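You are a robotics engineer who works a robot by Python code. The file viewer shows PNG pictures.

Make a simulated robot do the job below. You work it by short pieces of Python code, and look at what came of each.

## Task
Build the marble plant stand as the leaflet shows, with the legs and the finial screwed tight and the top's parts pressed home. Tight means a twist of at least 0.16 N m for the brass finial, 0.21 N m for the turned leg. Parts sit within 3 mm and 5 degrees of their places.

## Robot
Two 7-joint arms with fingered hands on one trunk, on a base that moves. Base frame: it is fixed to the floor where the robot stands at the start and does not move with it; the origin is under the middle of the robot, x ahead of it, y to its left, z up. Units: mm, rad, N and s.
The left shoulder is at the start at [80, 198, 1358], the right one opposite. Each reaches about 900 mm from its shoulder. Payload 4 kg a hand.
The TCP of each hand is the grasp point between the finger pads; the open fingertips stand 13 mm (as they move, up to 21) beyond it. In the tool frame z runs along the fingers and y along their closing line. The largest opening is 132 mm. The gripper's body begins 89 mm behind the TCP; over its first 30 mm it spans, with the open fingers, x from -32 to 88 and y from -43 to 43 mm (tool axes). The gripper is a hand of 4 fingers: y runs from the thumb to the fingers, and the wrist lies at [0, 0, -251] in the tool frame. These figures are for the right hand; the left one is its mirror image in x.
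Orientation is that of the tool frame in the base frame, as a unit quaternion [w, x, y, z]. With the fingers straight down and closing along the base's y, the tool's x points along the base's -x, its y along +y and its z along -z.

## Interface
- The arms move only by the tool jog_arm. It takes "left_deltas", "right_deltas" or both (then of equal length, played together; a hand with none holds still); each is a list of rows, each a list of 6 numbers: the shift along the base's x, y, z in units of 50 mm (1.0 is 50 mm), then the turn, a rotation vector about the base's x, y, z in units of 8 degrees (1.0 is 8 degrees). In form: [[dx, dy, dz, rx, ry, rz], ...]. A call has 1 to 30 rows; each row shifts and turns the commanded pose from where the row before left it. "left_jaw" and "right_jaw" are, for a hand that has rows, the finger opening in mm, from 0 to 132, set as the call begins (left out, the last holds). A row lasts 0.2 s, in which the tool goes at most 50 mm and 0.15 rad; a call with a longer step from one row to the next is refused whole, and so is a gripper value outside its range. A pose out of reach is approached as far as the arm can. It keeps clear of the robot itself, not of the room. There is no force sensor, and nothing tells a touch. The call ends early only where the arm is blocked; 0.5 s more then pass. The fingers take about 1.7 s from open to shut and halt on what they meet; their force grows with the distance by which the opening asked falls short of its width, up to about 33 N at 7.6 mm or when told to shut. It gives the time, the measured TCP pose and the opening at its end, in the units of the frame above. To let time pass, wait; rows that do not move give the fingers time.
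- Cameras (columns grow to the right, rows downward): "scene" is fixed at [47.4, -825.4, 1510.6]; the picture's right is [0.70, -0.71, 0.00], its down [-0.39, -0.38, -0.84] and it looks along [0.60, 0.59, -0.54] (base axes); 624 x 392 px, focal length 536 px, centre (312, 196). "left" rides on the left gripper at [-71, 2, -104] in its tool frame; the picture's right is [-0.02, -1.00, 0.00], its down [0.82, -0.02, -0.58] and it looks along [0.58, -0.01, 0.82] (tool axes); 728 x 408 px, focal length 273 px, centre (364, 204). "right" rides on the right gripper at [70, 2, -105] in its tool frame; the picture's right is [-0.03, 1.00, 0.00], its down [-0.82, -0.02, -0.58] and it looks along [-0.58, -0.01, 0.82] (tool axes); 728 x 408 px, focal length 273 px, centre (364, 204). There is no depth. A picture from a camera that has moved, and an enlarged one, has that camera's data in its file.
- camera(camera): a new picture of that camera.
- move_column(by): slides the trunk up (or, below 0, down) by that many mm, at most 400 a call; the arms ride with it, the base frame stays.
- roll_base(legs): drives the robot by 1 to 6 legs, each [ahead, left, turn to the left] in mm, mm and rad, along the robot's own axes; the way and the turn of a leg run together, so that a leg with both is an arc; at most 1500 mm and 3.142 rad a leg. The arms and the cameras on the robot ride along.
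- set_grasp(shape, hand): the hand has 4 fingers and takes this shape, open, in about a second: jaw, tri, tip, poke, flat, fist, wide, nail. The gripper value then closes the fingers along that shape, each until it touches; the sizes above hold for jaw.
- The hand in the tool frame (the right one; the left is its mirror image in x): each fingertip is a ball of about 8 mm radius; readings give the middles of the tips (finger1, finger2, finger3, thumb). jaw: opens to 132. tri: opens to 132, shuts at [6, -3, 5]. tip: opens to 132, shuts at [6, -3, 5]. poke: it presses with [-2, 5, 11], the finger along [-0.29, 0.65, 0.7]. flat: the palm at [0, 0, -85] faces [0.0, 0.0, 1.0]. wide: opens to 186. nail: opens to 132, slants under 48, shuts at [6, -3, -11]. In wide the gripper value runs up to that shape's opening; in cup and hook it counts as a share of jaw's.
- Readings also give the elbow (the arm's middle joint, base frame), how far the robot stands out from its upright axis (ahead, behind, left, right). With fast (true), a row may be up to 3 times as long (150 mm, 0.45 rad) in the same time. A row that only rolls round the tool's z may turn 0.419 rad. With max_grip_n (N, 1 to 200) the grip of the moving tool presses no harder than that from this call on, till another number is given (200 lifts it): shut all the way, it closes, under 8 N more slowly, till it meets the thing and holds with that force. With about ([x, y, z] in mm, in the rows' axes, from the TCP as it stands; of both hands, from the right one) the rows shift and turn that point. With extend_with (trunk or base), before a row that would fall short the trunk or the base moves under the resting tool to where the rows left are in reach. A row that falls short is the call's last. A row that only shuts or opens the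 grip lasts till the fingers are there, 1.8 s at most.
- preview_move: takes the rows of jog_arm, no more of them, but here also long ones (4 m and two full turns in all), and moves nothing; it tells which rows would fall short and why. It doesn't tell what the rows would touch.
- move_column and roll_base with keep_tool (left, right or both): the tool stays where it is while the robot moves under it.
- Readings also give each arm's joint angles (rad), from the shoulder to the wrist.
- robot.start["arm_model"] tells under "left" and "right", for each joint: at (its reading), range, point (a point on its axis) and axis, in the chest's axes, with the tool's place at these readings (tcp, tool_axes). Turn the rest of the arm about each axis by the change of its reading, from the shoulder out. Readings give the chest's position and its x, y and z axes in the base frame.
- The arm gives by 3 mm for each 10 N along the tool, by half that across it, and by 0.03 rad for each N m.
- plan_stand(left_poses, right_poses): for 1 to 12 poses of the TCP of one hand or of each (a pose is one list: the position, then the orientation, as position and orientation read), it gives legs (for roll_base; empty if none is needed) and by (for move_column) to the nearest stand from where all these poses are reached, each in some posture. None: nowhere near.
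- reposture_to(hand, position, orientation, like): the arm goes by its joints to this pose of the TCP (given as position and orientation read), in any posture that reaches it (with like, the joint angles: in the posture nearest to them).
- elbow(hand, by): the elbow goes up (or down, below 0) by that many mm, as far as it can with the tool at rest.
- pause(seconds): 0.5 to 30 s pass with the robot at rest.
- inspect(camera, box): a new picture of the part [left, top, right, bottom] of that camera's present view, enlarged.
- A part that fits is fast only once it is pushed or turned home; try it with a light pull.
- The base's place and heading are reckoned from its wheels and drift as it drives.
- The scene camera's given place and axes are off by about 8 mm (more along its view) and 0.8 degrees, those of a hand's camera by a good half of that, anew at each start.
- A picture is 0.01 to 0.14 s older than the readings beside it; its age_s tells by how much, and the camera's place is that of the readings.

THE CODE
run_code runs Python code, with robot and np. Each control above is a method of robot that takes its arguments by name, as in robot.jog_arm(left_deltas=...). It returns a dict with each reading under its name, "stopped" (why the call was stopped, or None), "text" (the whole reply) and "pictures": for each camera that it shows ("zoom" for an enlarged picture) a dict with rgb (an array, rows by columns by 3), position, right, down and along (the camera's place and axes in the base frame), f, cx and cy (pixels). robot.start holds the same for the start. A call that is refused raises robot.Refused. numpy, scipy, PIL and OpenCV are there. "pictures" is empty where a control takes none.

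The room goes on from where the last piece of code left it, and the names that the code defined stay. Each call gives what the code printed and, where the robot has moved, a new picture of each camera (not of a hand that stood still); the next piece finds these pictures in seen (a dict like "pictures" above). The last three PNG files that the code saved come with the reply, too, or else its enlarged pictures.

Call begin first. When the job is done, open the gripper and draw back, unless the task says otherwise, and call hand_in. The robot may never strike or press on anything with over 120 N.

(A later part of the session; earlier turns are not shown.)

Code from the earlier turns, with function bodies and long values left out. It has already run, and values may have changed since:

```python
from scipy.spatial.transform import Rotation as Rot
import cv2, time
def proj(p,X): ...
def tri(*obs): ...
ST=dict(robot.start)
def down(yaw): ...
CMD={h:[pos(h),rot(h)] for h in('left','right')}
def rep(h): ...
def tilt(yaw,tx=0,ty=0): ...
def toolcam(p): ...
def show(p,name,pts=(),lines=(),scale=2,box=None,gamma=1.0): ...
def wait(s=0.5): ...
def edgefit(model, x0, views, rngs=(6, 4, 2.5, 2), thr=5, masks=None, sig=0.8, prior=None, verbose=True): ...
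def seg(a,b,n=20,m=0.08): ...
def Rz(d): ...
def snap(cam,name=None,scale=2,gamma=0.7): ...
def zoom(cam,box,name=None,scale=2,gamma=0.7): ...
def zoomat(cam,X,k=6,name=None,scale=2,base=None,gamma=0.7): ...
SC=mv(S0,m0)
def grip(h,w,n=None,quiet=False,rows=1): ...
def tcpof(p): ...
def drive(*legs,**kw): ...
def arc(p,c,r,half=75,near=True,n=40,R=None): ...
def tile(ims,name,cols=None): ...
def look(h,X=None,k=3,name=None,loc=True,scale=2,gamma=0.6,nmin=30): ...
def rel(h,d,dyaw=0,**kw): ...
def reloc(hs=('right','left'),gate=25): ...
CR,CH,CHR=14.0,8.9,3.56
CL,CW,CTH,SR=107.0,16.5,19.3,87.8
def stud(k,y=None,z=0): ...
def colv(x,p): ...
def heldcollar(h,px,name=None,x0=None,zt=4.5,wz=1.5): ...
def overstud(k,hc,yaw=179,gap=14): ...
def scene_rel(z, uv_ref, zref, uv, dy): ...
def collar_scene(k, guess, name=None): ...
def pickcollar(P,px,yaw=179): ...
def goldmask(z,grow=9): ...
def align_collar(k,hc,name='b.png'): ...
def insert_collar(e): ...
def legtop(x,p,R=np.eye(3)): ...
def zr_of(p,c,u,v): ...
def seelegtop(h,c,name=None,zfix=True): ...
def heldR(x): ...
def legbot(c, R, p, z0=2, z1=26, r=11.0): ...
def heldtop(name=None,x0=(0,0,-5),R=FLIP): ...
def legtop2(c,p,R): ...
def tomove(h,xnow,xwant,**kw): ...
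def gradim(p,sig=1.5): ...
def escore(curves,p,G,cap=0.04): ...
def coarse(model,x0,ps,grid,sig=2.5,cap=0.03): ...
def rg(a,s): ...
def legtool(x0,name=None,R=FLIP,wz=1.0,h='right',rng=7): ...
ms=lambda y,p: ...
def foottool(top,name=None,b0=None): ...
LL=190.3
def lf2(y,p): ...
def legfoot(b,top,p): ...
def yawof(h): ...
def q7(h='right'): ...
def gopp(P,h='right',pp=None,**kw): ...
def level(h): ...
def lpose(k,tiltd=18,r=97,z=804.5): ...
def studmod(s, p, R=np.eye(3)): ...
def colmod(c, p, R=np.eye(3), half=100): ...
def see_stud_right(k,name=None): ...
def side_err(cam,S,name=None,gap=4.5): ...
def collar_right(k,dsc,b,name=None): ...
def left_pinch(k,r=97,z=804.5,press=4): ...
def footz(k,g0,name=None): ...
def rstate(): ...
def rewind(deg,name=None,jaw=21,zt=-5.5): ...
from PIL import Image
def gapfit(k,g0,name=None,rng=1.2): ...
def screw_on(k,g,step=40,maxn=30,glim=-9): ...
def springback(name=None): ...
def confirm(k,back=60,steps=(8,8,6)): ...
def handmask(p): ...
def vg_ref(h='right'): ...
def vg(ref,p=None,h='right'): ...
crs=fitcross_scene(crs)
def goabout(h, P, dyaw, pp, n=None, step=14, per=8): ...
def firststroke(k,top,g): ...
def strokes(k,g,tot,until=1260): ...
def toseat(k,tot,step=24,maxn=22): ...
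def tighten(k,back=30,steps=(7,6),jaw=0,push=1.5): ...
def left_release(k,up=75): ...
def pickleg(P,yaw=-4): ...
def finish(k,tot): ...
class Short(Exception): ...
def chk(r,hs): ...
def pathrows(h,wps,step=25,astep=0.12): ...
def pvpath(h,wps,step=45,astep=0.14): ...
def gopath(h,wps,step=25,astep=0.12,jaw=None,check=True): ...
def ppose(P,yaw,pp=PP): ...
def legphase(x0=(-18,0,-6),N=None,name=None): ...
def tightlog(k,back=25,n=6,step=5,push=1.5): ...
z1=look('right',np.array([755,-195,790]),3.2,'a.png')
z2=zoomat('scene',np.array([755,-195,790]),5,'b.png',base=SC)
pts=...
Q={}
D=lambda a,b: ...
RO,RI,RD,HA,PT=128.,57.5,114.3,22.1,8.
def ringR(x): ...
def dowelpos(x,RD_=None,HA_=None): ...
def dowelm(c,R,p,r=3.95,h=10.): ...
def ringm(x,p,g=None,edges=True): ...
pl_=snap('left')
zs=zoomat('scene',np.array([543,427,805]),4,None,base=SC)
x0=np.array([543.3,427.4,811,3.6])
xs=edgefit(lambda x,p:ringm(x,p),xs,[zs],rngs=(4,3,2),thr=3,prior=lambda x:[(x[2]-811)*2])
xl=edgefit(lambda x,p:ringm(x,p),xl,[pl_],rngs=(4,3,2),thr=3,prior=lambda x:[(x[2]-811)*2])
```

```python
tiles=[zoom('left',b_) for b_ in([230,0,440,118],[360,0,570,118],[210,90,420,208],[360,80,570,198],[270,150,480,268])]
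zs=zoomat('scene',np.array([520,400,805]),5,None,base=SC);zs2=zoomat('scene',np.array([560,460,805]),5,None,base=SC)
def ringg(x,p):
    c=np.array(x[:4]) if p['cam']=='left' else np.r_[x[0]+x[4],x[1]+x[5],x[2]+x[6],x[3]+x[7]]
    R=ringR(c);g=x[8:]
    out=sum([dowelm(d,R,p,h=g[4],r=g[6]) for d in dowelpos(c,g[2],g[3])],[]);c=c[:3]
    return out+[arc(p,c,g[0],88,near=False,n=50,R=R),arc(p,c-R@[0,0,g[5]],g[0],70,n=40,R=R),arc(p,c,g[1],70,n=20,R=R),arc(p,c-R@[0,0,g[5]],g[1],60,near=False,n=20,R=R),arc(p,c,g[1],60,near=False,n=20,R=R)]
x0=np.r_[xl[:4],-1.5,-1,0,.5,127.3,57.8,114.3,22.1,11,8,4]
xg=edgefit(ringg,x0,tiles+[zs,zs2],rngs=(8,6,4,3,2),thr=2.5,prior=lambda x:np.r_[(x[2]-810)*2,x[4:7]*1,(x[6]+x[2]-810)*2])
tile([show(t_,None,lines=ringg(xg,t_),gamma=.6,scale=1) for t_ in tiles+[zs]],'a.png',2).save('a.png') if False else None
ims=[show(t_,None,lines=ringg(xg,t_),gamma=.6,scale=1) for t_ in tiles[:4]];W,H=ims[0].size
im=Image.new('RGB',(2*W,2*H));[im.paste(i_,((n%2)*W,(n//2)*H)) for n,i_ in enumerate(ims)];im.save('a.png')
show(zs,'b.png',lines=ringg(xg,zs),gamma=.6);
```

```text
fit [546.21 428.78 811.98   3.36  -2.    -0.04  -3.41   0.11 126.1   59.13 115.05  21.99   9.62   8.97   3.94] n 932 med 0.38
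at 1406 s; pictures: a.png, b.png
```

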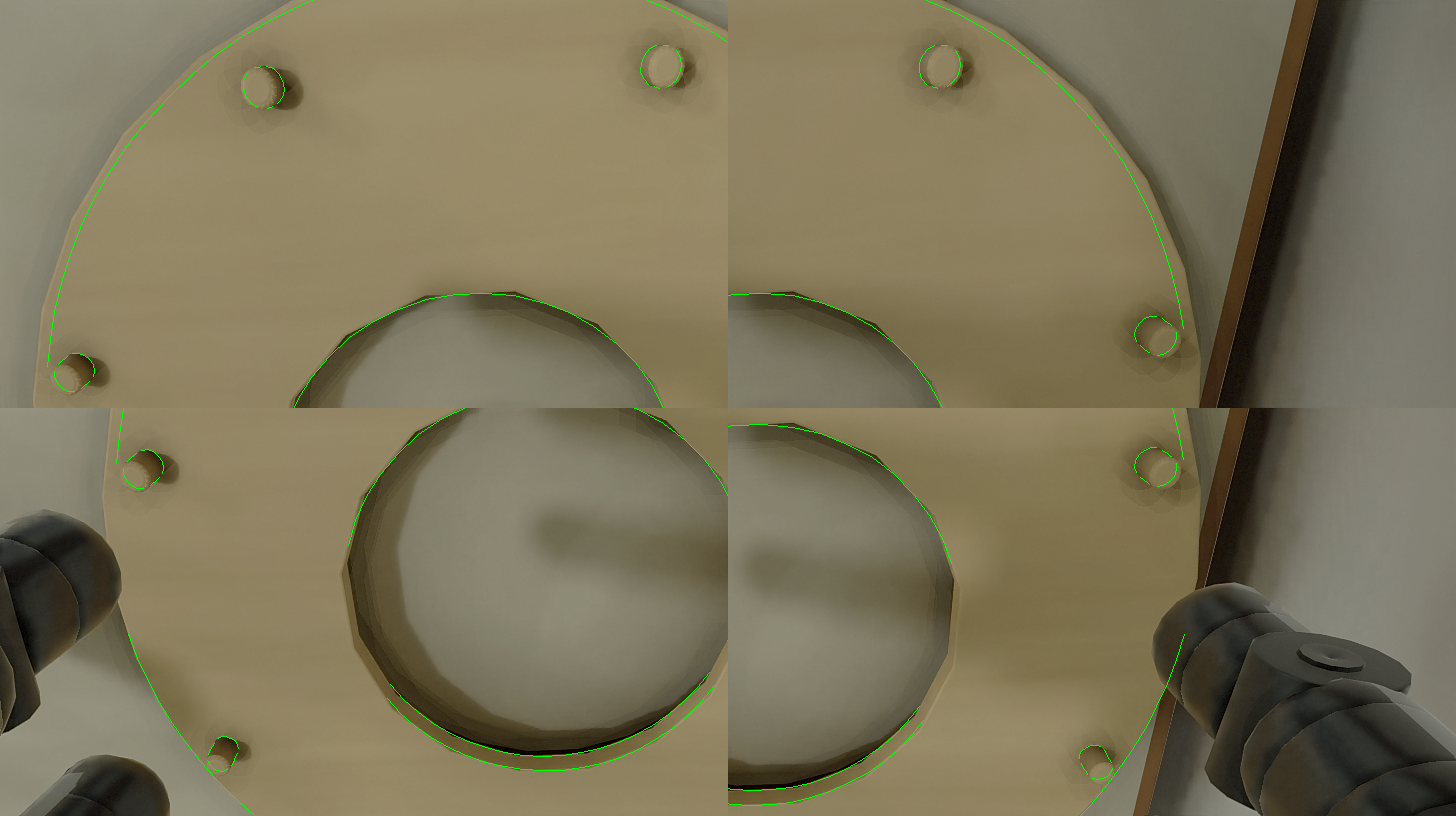

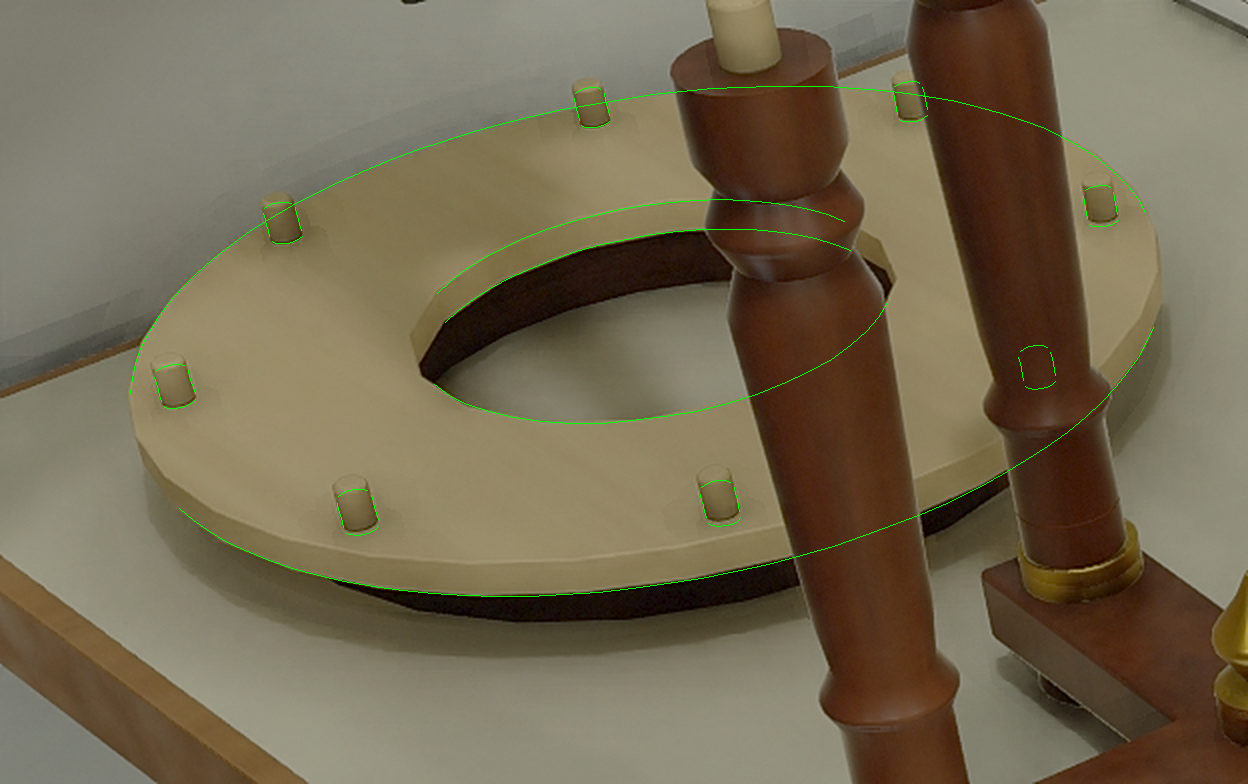

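```python
def runs(P,ok):
    out=[];cur=[]
    for p_,o in zip(P,ok):
        if o: cur.append(p_)
        else:
            if len(cur)>2: out.append(np.array(cur))
            cur=[]
    if len(cur)>2: out.append(np.array(cur))
    return out
def ringm(x,p,g=None,edges=True,vis=None):
    R=ringR(x);c=np.array(x[:3]);g=g if g is not None else RG
    out=sum([dowelm(d,R,p,h=g[4],r=g[6]) for d in dowelpos(x,g[2],g[3])],[])
    if edges:
        a=np.linspace(0,2*np.pi,120,endpoint=False);U=np.c_[np.cos(a),np.sin(a),0*a]@R.T;ax=R@[0,0,1]
        cv=(np.array(vis[:3]) if vis is not None else c);Uv=U if vis is None else np.c_[np.cos(a),np.sin(a),0*a]@ringR(vis).T
        fo=((p['position']-(cv+128*Uv))*Uv).sum(1);fi=-((p['position']-(cv+59*Uv))*Uv).sum(1)
        out+=[c+g[0]*U,c+g[1]*U]+runs(c+g[0]*U-g[5]*ax,fo>30)+runs(c+g[1]*U-g[5]*ax,fi>40)
    return out
def ringg(x,p):
    c=np.array(x[:4]) if p['cam']=='left' else np.r_[x[0]+x[4],x[1]+x[5],x[2]+x[6],x[3]+x[7]]
    return ringm(c,p,x[8:],vis=xl)
x0=np.r_[xg[:8],128.3,59.1,115,22,12,9,4]
xg=edgefit(ringg,x0,tiles+[zs,zs2],rngs=(6,4,3,2),thr=2.5,prior=lambda x:np.r_[(x[2]-810)*2,x[4:7]*1,(x[6]+x[2]-810)*2])
ims=[show(t_,None,lines=ringg(xg,t_),gamma=.6,scale=1) for t_ in tiles[:4]];W,H=ims[0].size
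im=Image.new('RGB',(2*W,2*H));[im.paste(i_,((n%2)*W,(n//2)*H)) for n,i_ in enumerate(ims)];im.save('a.png')
show(zs,'b.png',lines=ringg(xg,zs),gamma=.6);
```

```text
fit [546.07 428.76 812.02   3.36  -1.88  -0.04  -3.34   0.12 126.21  59.1  114.97  21.99  12.72   9.11   3.87] n 1609 med 0.44
at 1406 s; pictures: a.png, b.png
```

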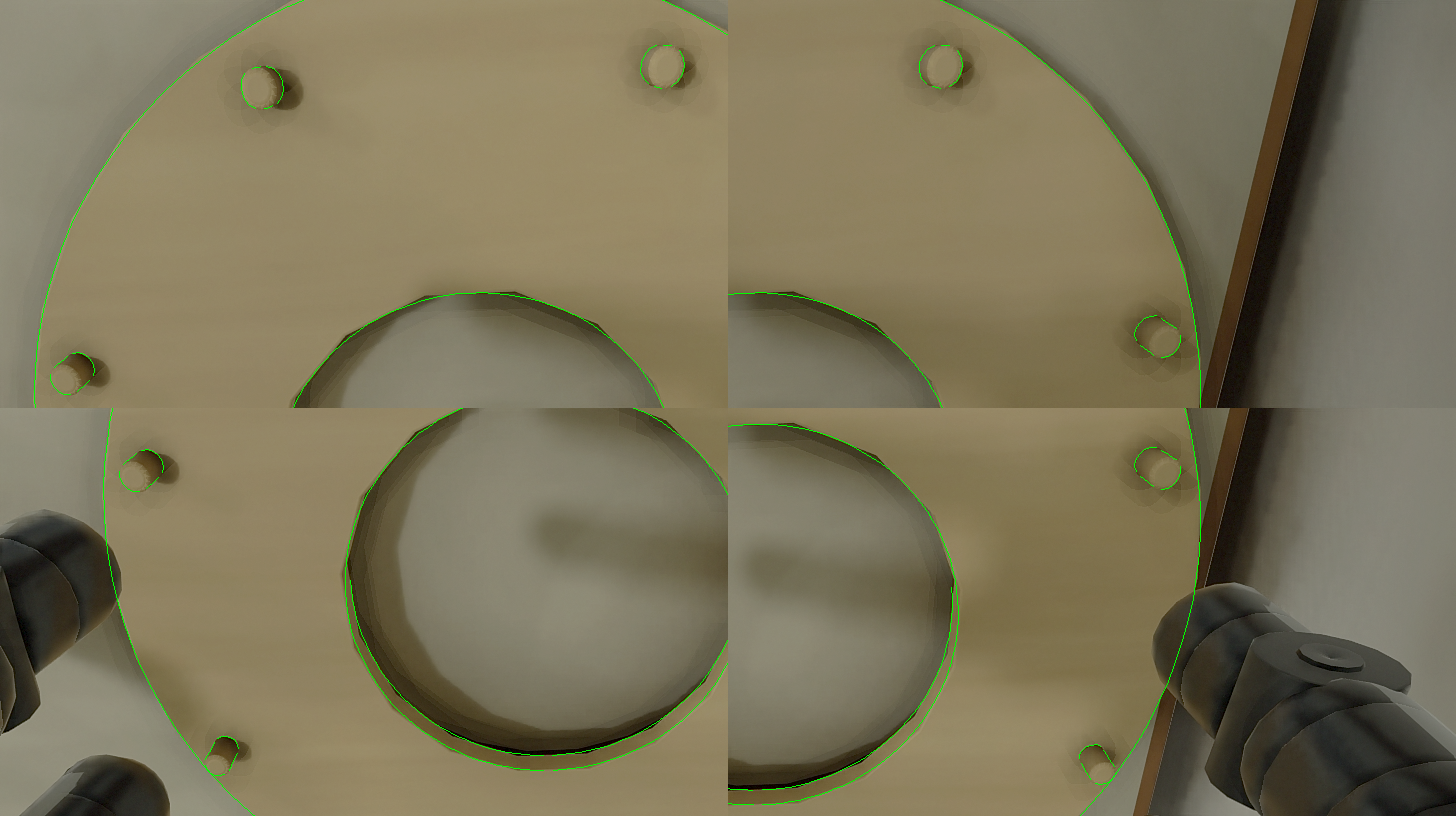

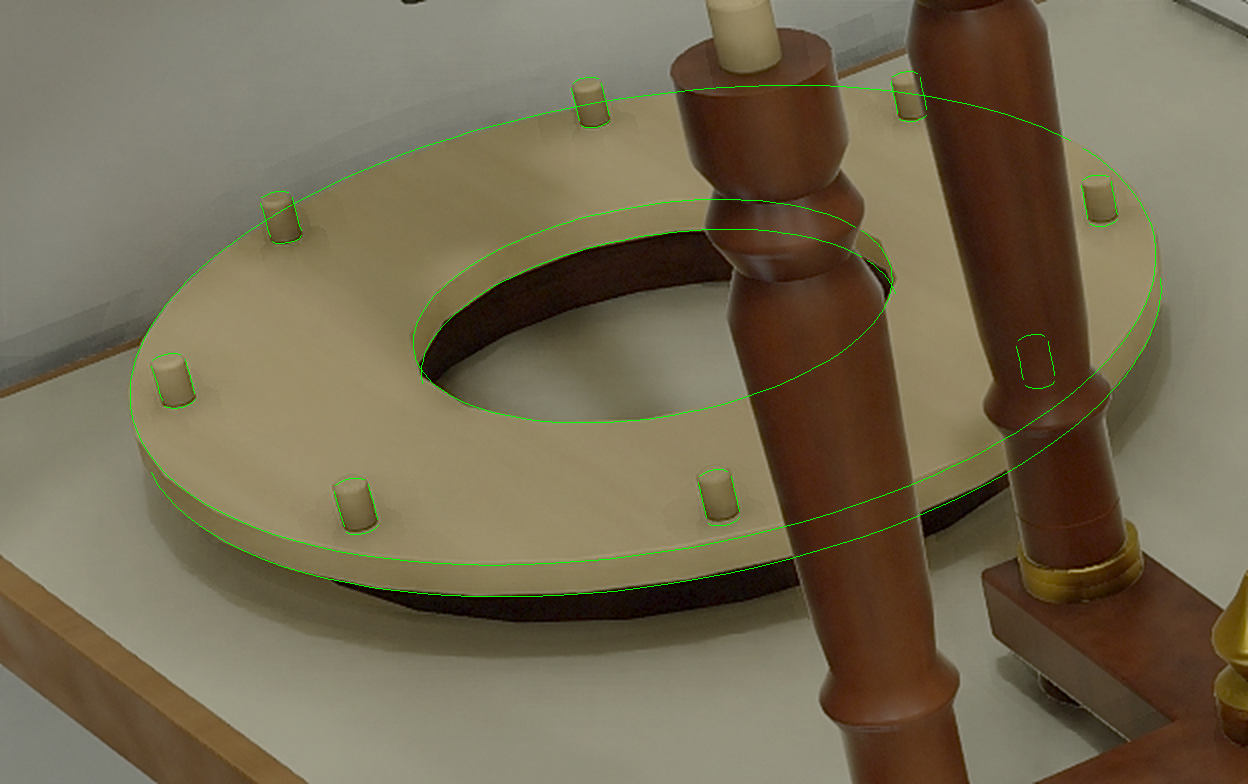

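```python
RG=np.array([126.2,59.1,115.,22.,12.5,9.1,3.9]);RO,RI,RD,HA=RG[:4]
def legs4(x,p,r=SR):
    return sum([legtop(np.array(x[:3])+Rz(x[3]+90*k)@[r,0,0],p) for k in range(4)],[])
def fit_legs_scene(x0,name=None):
    z=zoomat('scene',np.array(x0[:3])+[0,0,0],4.5,base=SC)
    x=coarse(legs4,x0,[z],{0:rg(3,.5),1:rg(3,.5),3:rg(1,.5)});x=edgefit(lambda x,p:legs4(x,p,x[4]),np.r_[x,SR],[z],rngs=(3,2,2),thr=3,prior=lambda x:[(x[2]-x0[2])*5])
    if name: show(z,name,lines=legs4(x,z,x[4]),gamma=.6)
    return x
gopath('right',[([640,-400,1150],down(0))])
LT=fit_legs_scene(np.r_[crs[:2],crs[2]+CH+LL,crs[3]],'a.png');print(LT,crs)
drive([-40,0,0]);reloc(('right',))
gopath('left',[([560,425,940],down(140)),([636,434,900],down(93.4))],jaw=86)
pl_=snap('left','b.png')
```

```text
every row is in reach
right pos [ 640.18 -403.42 1154.2 ] err [ 0.18 -3.42  4.2 ] rerr [-0.    0.    0.19] w 121.6 q [ 0.66  0.38  1.29  0.3   2.11  2.56 -0.12]
fit [ 551.04  146.49 1010.67   -0.81   88.01] n 386 med 0.26
[ 551.04  146.49 1010.67   -0.81   88.01] [551.   145.03 811.5   -0.58 107.    16.5 ]
None [116.6, 112.0, -0.003] [115.8, 111.5, 1427.7] [549.0, 275.0, 386.0, 596.0]
locate [ 2.61 -0.53 -0.91 -0.51  1.29  0.71] inl 191 / 236
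OD 0.21535683250062804 [-1.74  0.04  0.  ]
every row is in reach
left pos [633.53 434.43 900.2 ] err [-2.47  0.43  0.2 ] rerr [-0.33  0.15 -0.02] w 85.1 q [ 0.28  0.19  0.39  1.14  2.41  2.14 -0.96]
at 1412 s; pictures: scene, right, left, a.png, b.png
```

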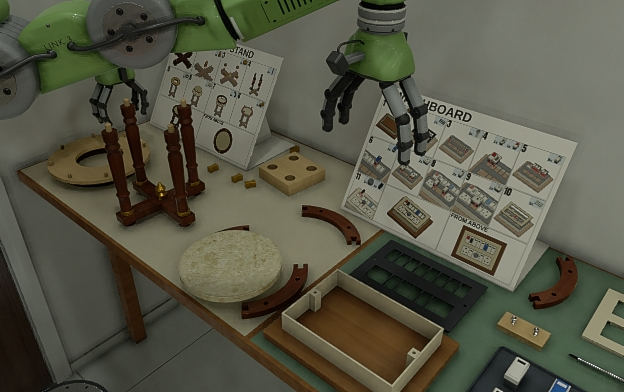

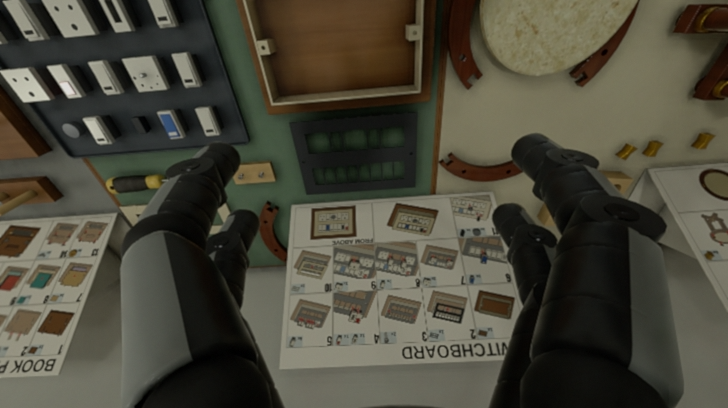

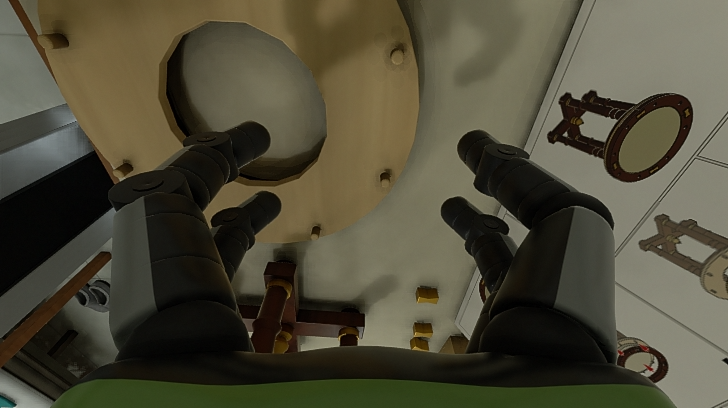

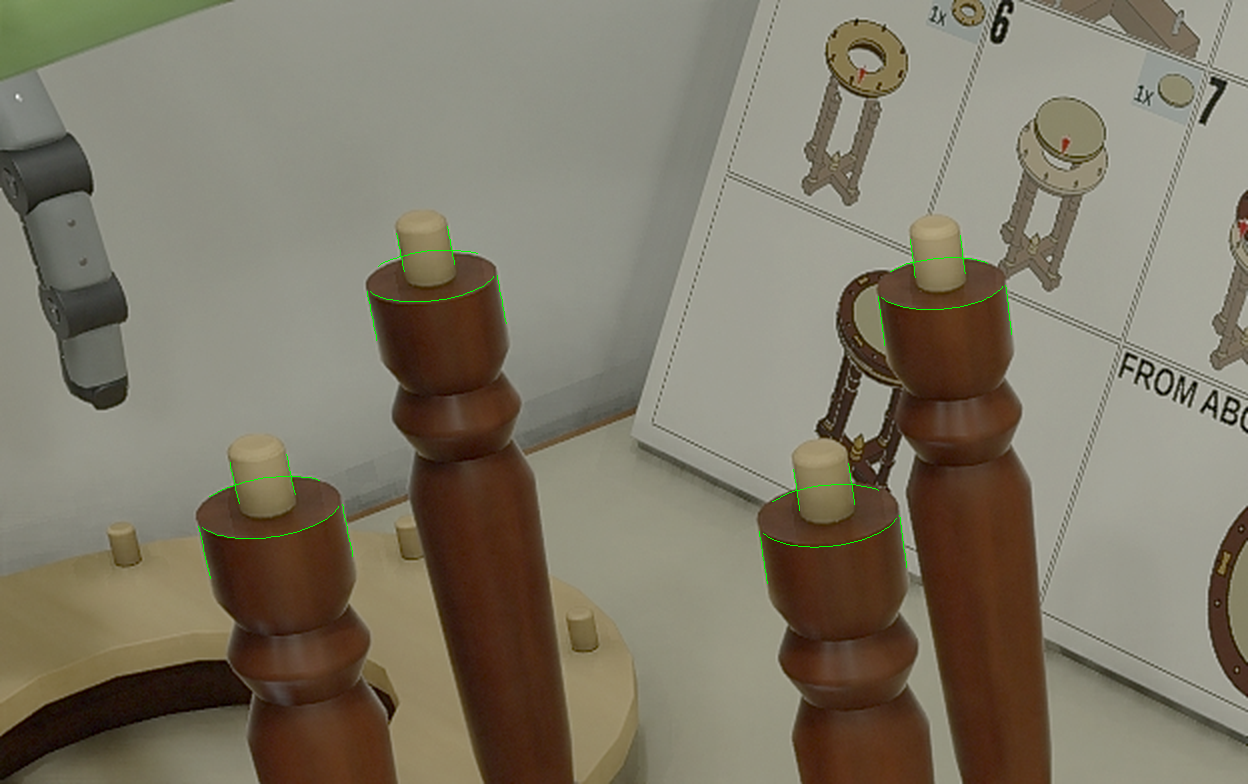

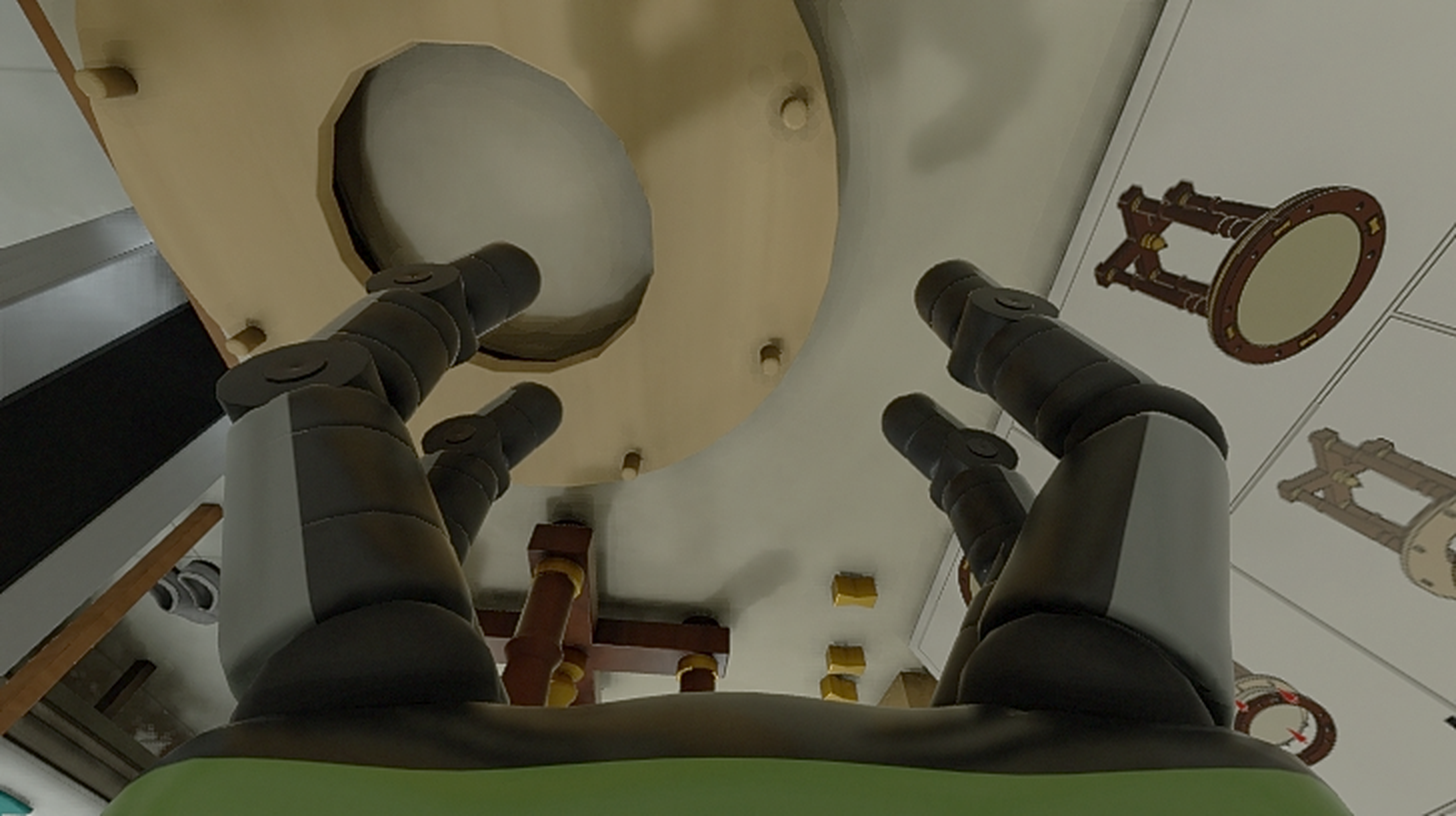

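```python
def tanmask(p,grow=7,fg=5):
    a=p['rgb'].astype(float);tan=((a[...,2]<0.74*a[...,0])&(a[...,1]>0.68*a[...,0])&(a[...,1]<0.93*a[...,0])&(a[...,0]>35)).astype(np.uint8)
    tan=cv2.morphologyEx(tan,cv2.MORPH_OPEN,np.ones((3,3),np.uint8));return cv2.dilate(tan,np.ones((grow,grow),np.uint8))
def fingmask(p,h,grow=5):
    # projected capsules of the fingers, from the tip readings
    m=np.ones(p['rgb'].shape[:2],np.uint8);t=toolcam(p)
    for f in ST[h+'_fingertips']:
        f=np.array(f,float);s=np.sign(f[1]) or 1;base=np.array([f[0],s*38,-95]);kn=np.array([f[0],s*(0.5*abs(f[1])+37),-42]);k2=(f+kn)/2+[0,s*1.5,0]
        for a,b,r in((f,k2,10),(k2,kn,12),(kn,base,14)):
            for u in np.linspace(0,1,8):
                X=a+(b-a)*u;dd=(X-t['position'])@t['along']
                if dd>15: uv=proj(t,X);cv2.circle(m,(int(uv[0]),int(uv[1])),int(r*t['f']/dd+grow),0,-1)
    return m
def fit_ring_hand(h,x0,name=None,wt=2.,crs_=True,wz=.5):
    p=snap(h);mk=tanmask(p)*fingmask(p,h,2);x0=np.array(x0,float);m=lambda x,p:ringm(x,p,vis=x0)
    x=x0.copy()
    if crs_: x=coarse(m,x0,[p],{0:rg(6,1),1:rg(6,1),3:rg(1.5,.75)},sig=1.2)
    x=edgefit(m,x,[p],rngs=(5,3,2,1.5),thr=3,masks=[mk],prior=lambda x:np.r_[(x[2]-x0[2])*wz,(x[4:6]-x0[4:6])*wt])
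    if name:
        q=dict(p);q['rgb']=(p['rgb']*(0.6+0.4*mk[...,None])).astype(np.uint8);show(q,name,lines=m(x,p),gamma=.6)
    tp,tR=tcpof(p);return x,tp,tR
x,tp,tR=fit_ring_hand('left',[546,428.8,812,3.4,0,0],None,wt=5)
G=lambda x:np.array(x[:3])+Rz(x[3])@[90.4,0,0]
d=G(x)-tp;print(d,x[3]-(yawof('left')-90))
rel('left',d+[0,0,25],step=15,quiet=True)
x,tp,tR=fit_ring_hand('left',x,'a.png',wt=5);d=G(x)-tp;print(d,tR.inv().apply(d))
```

```text
fit [547.38 430.34 812.34   3.27  -0.04  -0.04] n 305 med 0.25
[  3.73  -0.14 -87.89] -0.1278038095971481
fit [547.51 430.31 812.83   3.31  -0.19   0.08] n 236 med 0.25
[ -0.28  -1.2  -26.09] [ 1.1   0.3  26.09]
at 1414 s; pictures: scene, left, a.png
```

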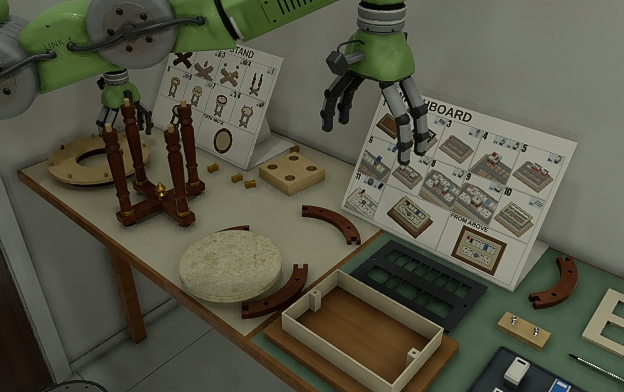

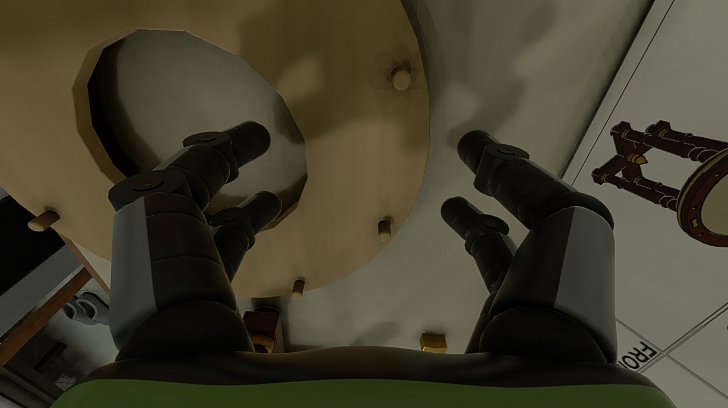

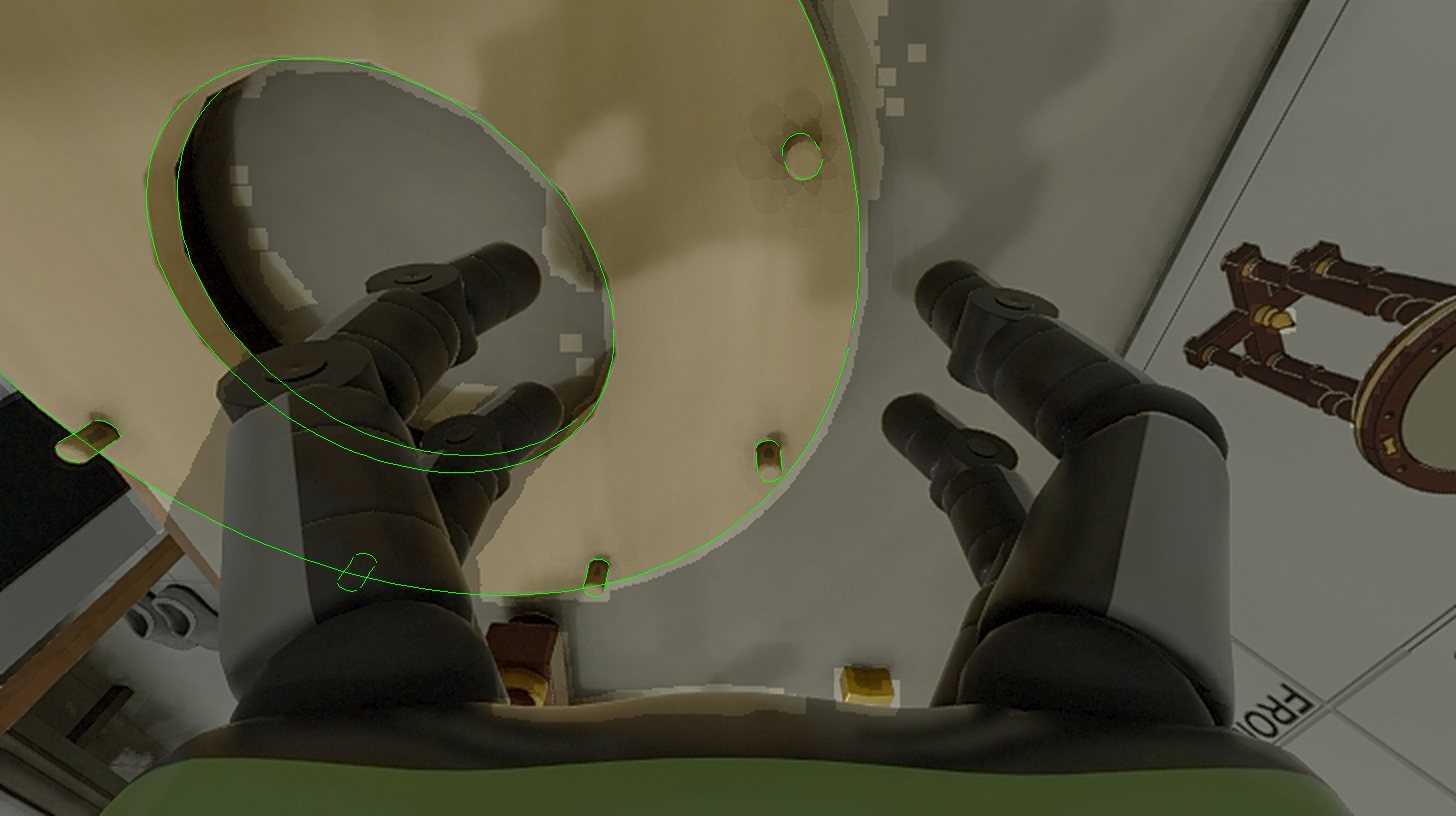

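```python
rel('left',d+[0,0,-0.8],step=6,quiet=True)
x,tp,tR=fit_ring_hand('left',x,None,wt=5);d=G(x)-tp;print(d)
rel('left',d+[0,0,-0.8],quiet=True)
grip('left',50,n=200);wait(1.5);print(ST['left_width'],ST['left_fingertips'])
x,tp,tR=fit_ring_hand('left',x,None,wt=1);print(G(x)-tp)
def fit_ring_scene(x0,name=None,k=4,rng=3,wz=1,wt=.3,trng=0):
    x0=np.array(x0,float);z=zoomat('scene',x0[:3],k,base=SC);mk=tanmask(z,9);m=lambda x,p:ringm(x,p,vis=x0)
    gr={0:rg(rng,1),1:rg(rng,1)}
    if trng: gr={0:rg(rng,1.5),2:rg(rng*2,1.5),5:rg(trng,.75)}
    x=coarse(m,x0,[z],gr);x=edgefit(m,x,[z],rngs=(6,4,3,2),thr=2.5,masks=[mk],prior=lambda x:np.r_[(x[2]-x0[2])*wz,(x[4:6]-x0[4:6])*wt])
    if name: show(z,name,lines=m(x,z),gamma=.6)
    return x
rel('left',[0,0,6],step=2);print(ST['left_fingertips'])
x1,tp,tR=fit_ring_hand('left',x+[0,0,3,0,0,-1.5],'a.png',wt=.3,wz=.1);print(G(x1)-tp)
xs=fit_ring_scene(x1-[3,1.5,4,0,0,0],'b.png')
```

```text
fit [547.75 429.9  812.17   3.28  -0.19  -0.  ] n 216 med 0.25
[ 0.66 -0.96  0.93]
left w 62.7 [[-17.9, 39.0, 4.5], [18.4, 39.2, 5.4], [17.7, -40.6, 5.0], [-19.3, -39.9, 5.2]]
62.7 [[-17.9, 39.0, 4.5], [18.4, 39.2, 5.4], [17.7, -40.6, 5.0], [-19.3, -39.9, 5.2]]
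fit [547.   429.38 812.9    3.37  -0.16   0.11] n 190 med 0.25
[0.4  0.16 2.25]
left pos [637.64 433.65 814.9 ] err [-2.47  1.95 -1.46] rerr [ 0.02 -0.49  0.06] w 62.7 q [ 0.27  0.3   0.18  0.98  2.61  1.75 -0.75]
[[-17.9, 39.0, 4.5], [18.4, 39.2, 5.4], [17.7, -40.6, 5.0], [-19.3, -39.9, 5.2]]
fit [546.72 427.35 815.87   3.49  -0.14  -1.1 ] n 188 med 0.25
[0.35 0.19 0.21]
fit [543.58 424.35 814.1    3.64  -0.14  -1.16] n 425 med 0.26
at 1420 s; pictures: scene, left, a.png, b.png
```

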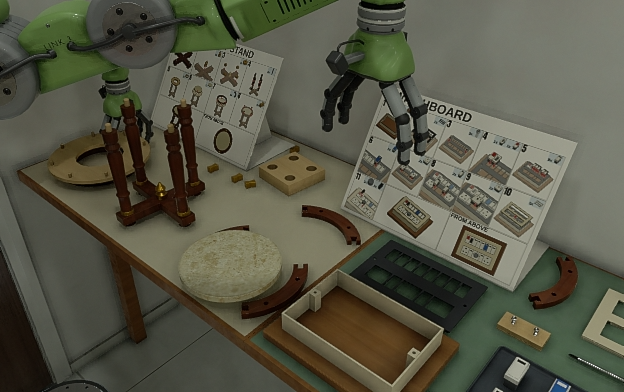

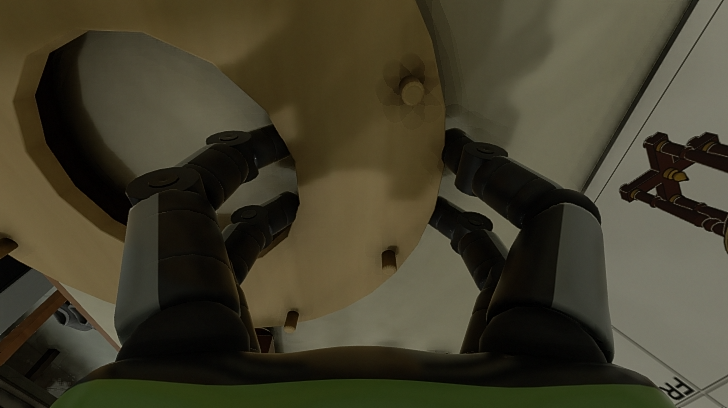

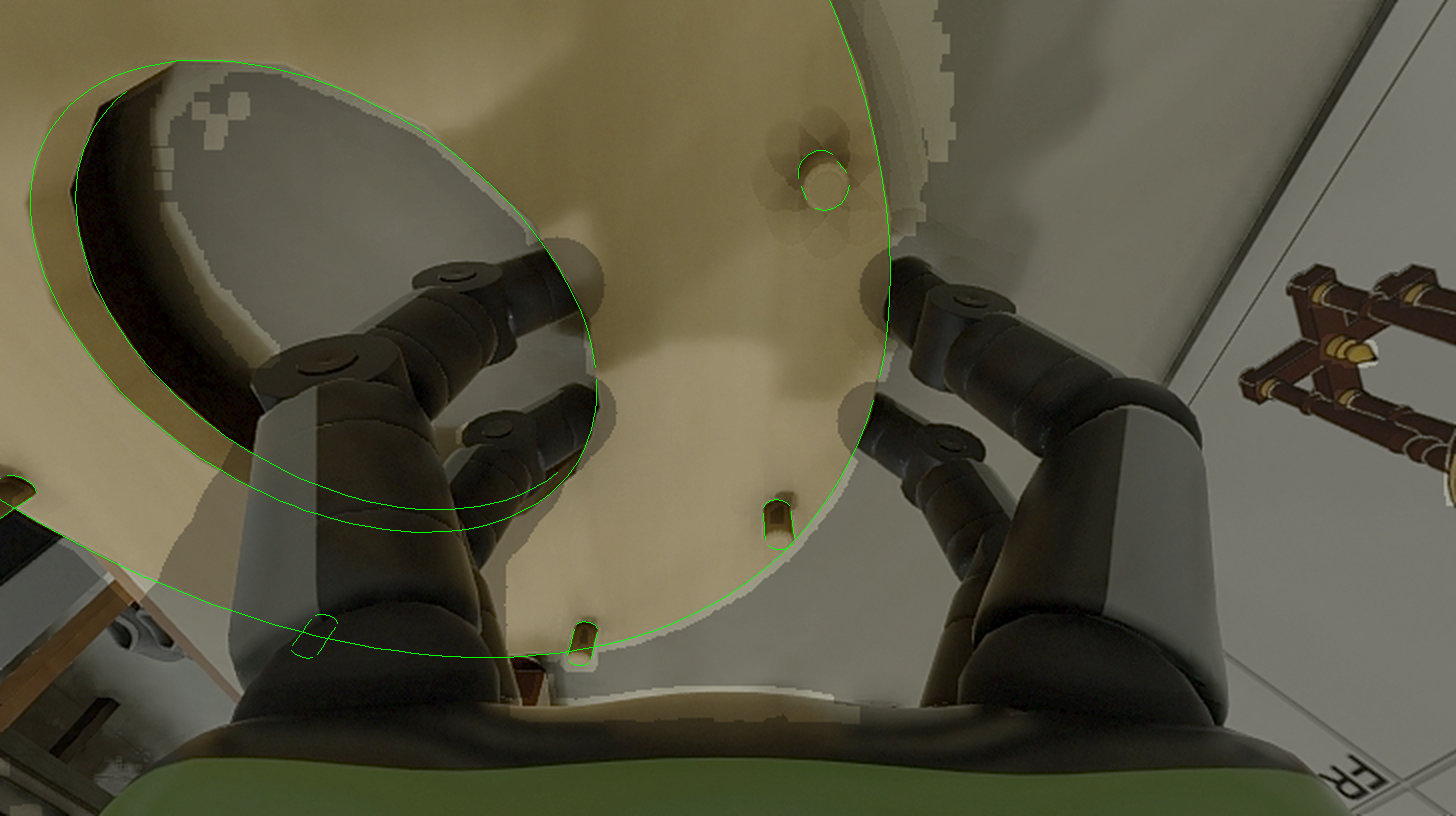

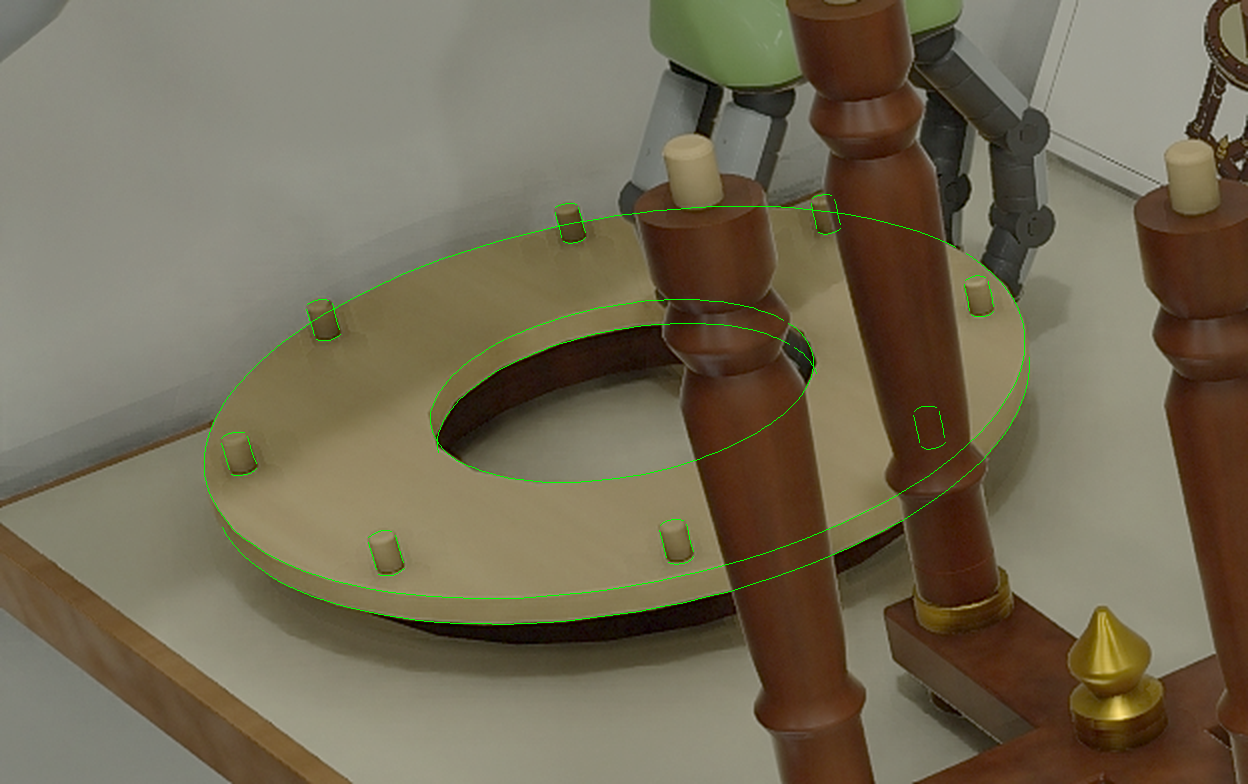

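```python
import inspect as _i
print(RG)
rep('left'); rep('right')
```

```text
[126.2  59.1 115.   22.   12.5   9.1   3.9]
left pos [637.64 433.65 814.9 ] err [-2.47  1.95 -1.46] rerr [ 0.02 -0.49  0.06] w 62.7 q [ 0.27  0.3   0.18  0.98  2.61  1.75 -0.75]
right pos [ 603.09 -403.89 1153.  ] err [0.1 1.  0.7] rerr [0. 0. 0.] w 121.6 q [ 0.66  0.37  1.3   0.3   2.1   2.56 -0.13]
at 1420 s; pictures: none, as the robot has not moved
```

```python
rel('left',[0,0,10],step=5);rel('left',[0,-5,12],step=6);wait(0.5)
x2,tp,tR=fit_ring_hand('left',np.array(x1)+[0,-5,21,0,0,-0.5],'a.png',wt=.5,wz=.3);print(x2,tp)
xs2=fit_ring_scene(np.array(xs)+[0,-5,21,0,0,-0.5],'b.png',trng=2);print(xs2)
```

```text
left pos [639.03 434.55 827.5 ] err [-1.07  2.85  1.14] rerr [-0.4  -0.26  0.06] w 62.7 q [ 0.27  0.3   0.21  1.    2.58  1.8  -0.78]
left pos [638.66 428.15 839.9 ] err [-1.45  1.45  1.54] rerr [-0.32 -0.01  0.06] w 62.7 q [ 0.26  0.27  0.24  1.03  2.56  1.86 -0.79]
fit [548.21 422.87 837.33   3.26  -1.3   -1.57] n 115 med 0.28
[548.21 422.87 837.33   3.26  -1.3   -1.57] [637.63 428.6  839.59]
fit [544.32 419.7  838.91   3.63  -0.34  -0.59] n 423 med 0.25
[544.32 419.7  838.91   3.63  -0.34  -0.59]
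at 1422 s; pictures: scene, left, a.png, b.png
```

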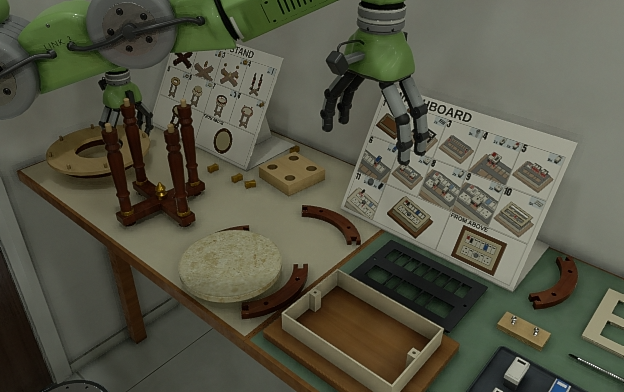

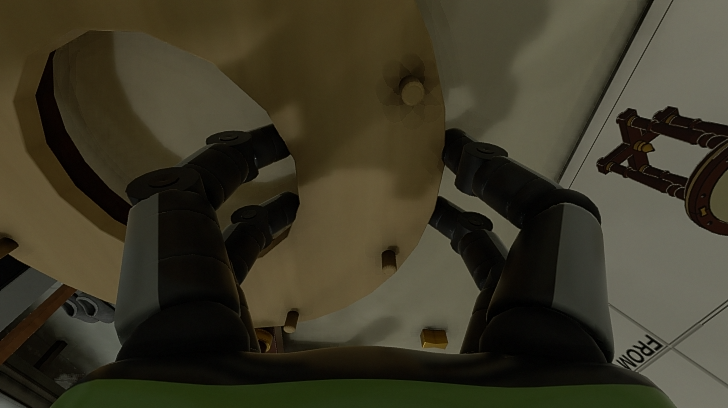

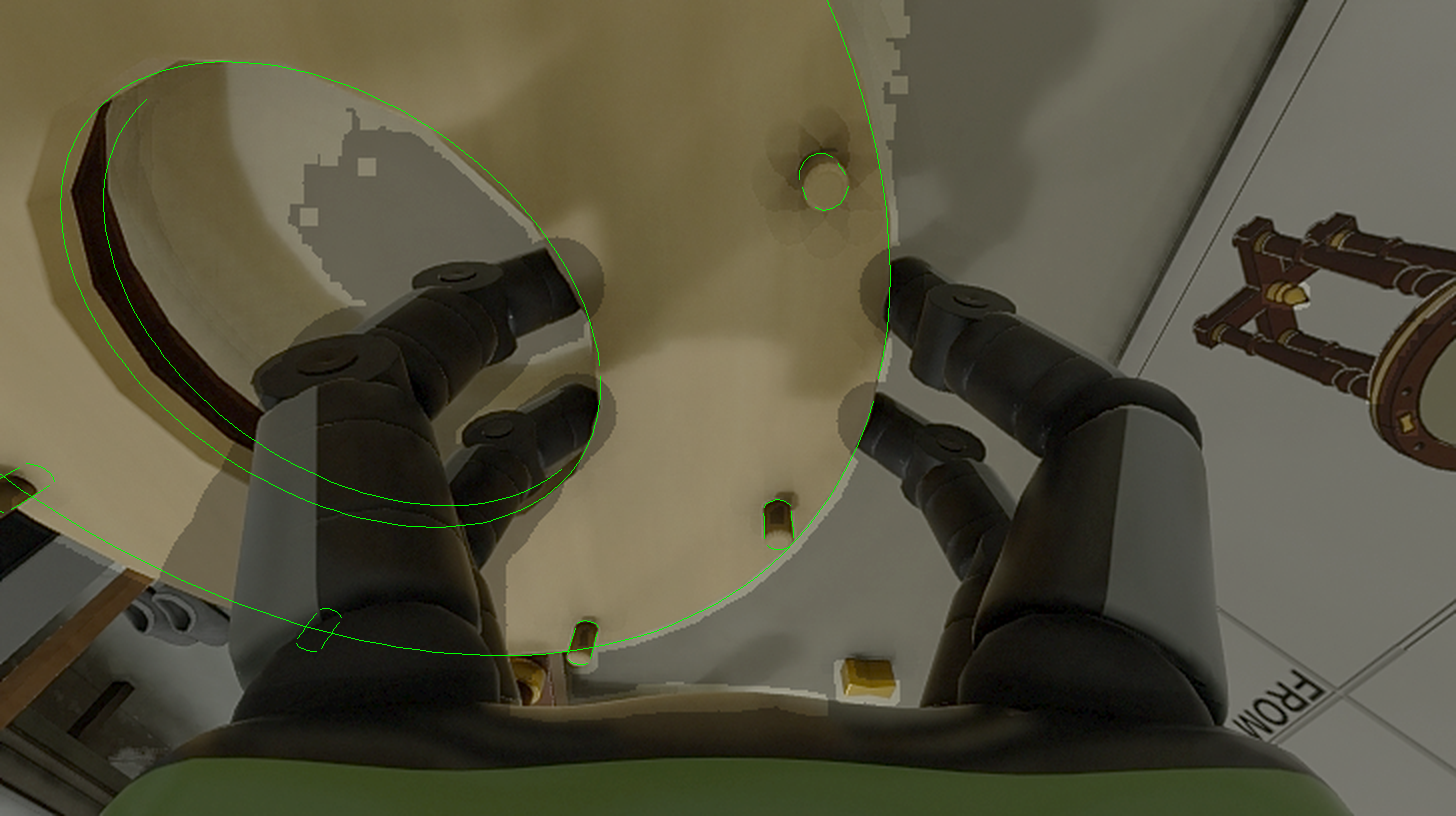

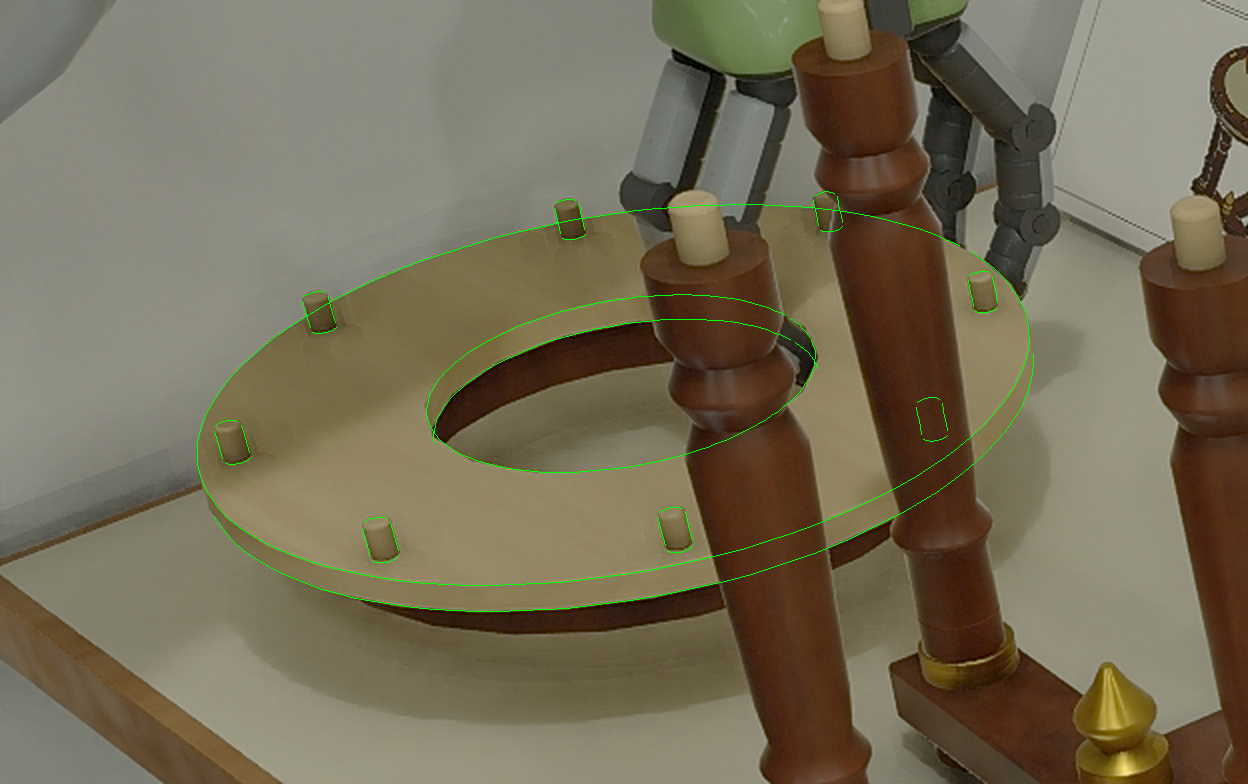

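```python
P=CMD['left'][0].copy();print(P)
pvpath('left',[(P+[0,0,250],CMD['left'][1]),(np.array([641,146,P[2]+250]),Rot.from_euler('z',-4.3,degrees=True)*CMD['left'][1]),(np.array([641,146,P[2]+195]),Rot.from_euler('z',-4.3,degrees=True)*CMD['left'][1])])
rel('left',[0,0,30],step=10);rel('left',[0,-10,220],step=20);wait(0.5)
xs3=fit_ring_scene(np.array(xs2)+[0,-10,250,0,0,0],'b.png',trng=2);print(xs3)
```

```text
[640.11 426.7  838.36]
every row is in reach
left pos [638.45 429.15 868.9 ] err [-1.65  2.45  0.54] rerr [-0.25  0.07  0.06] w 62.5 q [ 0.26  0.23  0.31  1.09  2.49  2.   -0.86]
left pos [ 639.39  418.75 1089.  ] err [-0.71  2.06  0.64] rerr [-0.33  0.15  0.06] w 62.5 q [ 0.24  0.01  1.19  0.83  1.94  2.77 -1.39]
Traceback (most recent call last):
  File "code170", line 4, in <module>
    xs3=fit_ring_scene(np.array(xs2)+[0,-10,250,0,0,0],'b.png',trng=2);print(xs3)
  File "code167", line 10, in fit_ring_scene
    x=coarse(m,x0,[z],gr);x=edgefit(m,x,[z],rngs=(6,4,3,2),thr=2.5,masks=[mk],prior=lambda x:np.r_[(x[2]-x0[2])*wz,(x[4:6]-x0[4:6])*wt])
                            ~~~~~~~^^^^^^^^^^^^^^^^^^^^^^^^^^^^^^^^^^^^^^^^^^^^^^^^^^^^^^^^^^^^^^^^^^^^^^^^^^^^^^^^^^^^^^^^^^^^^^^^^^^^^
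  File "code23", line 34, in edgefit
    s=least_squares(f,x,loss='cauchy',f_scale=max(0.4,rng/6));x=s.x
  File "code23", line 32, in f
    r=np.concatenate([((proj(views[vi],M[vi][ci][k])-e)*nv).sum(1) for vi,ci,k,e,nv in data])
ValueError: need at least one array to concatenate
at 1427 s; pictures: scene, right, left, 1874_zoom.png
```

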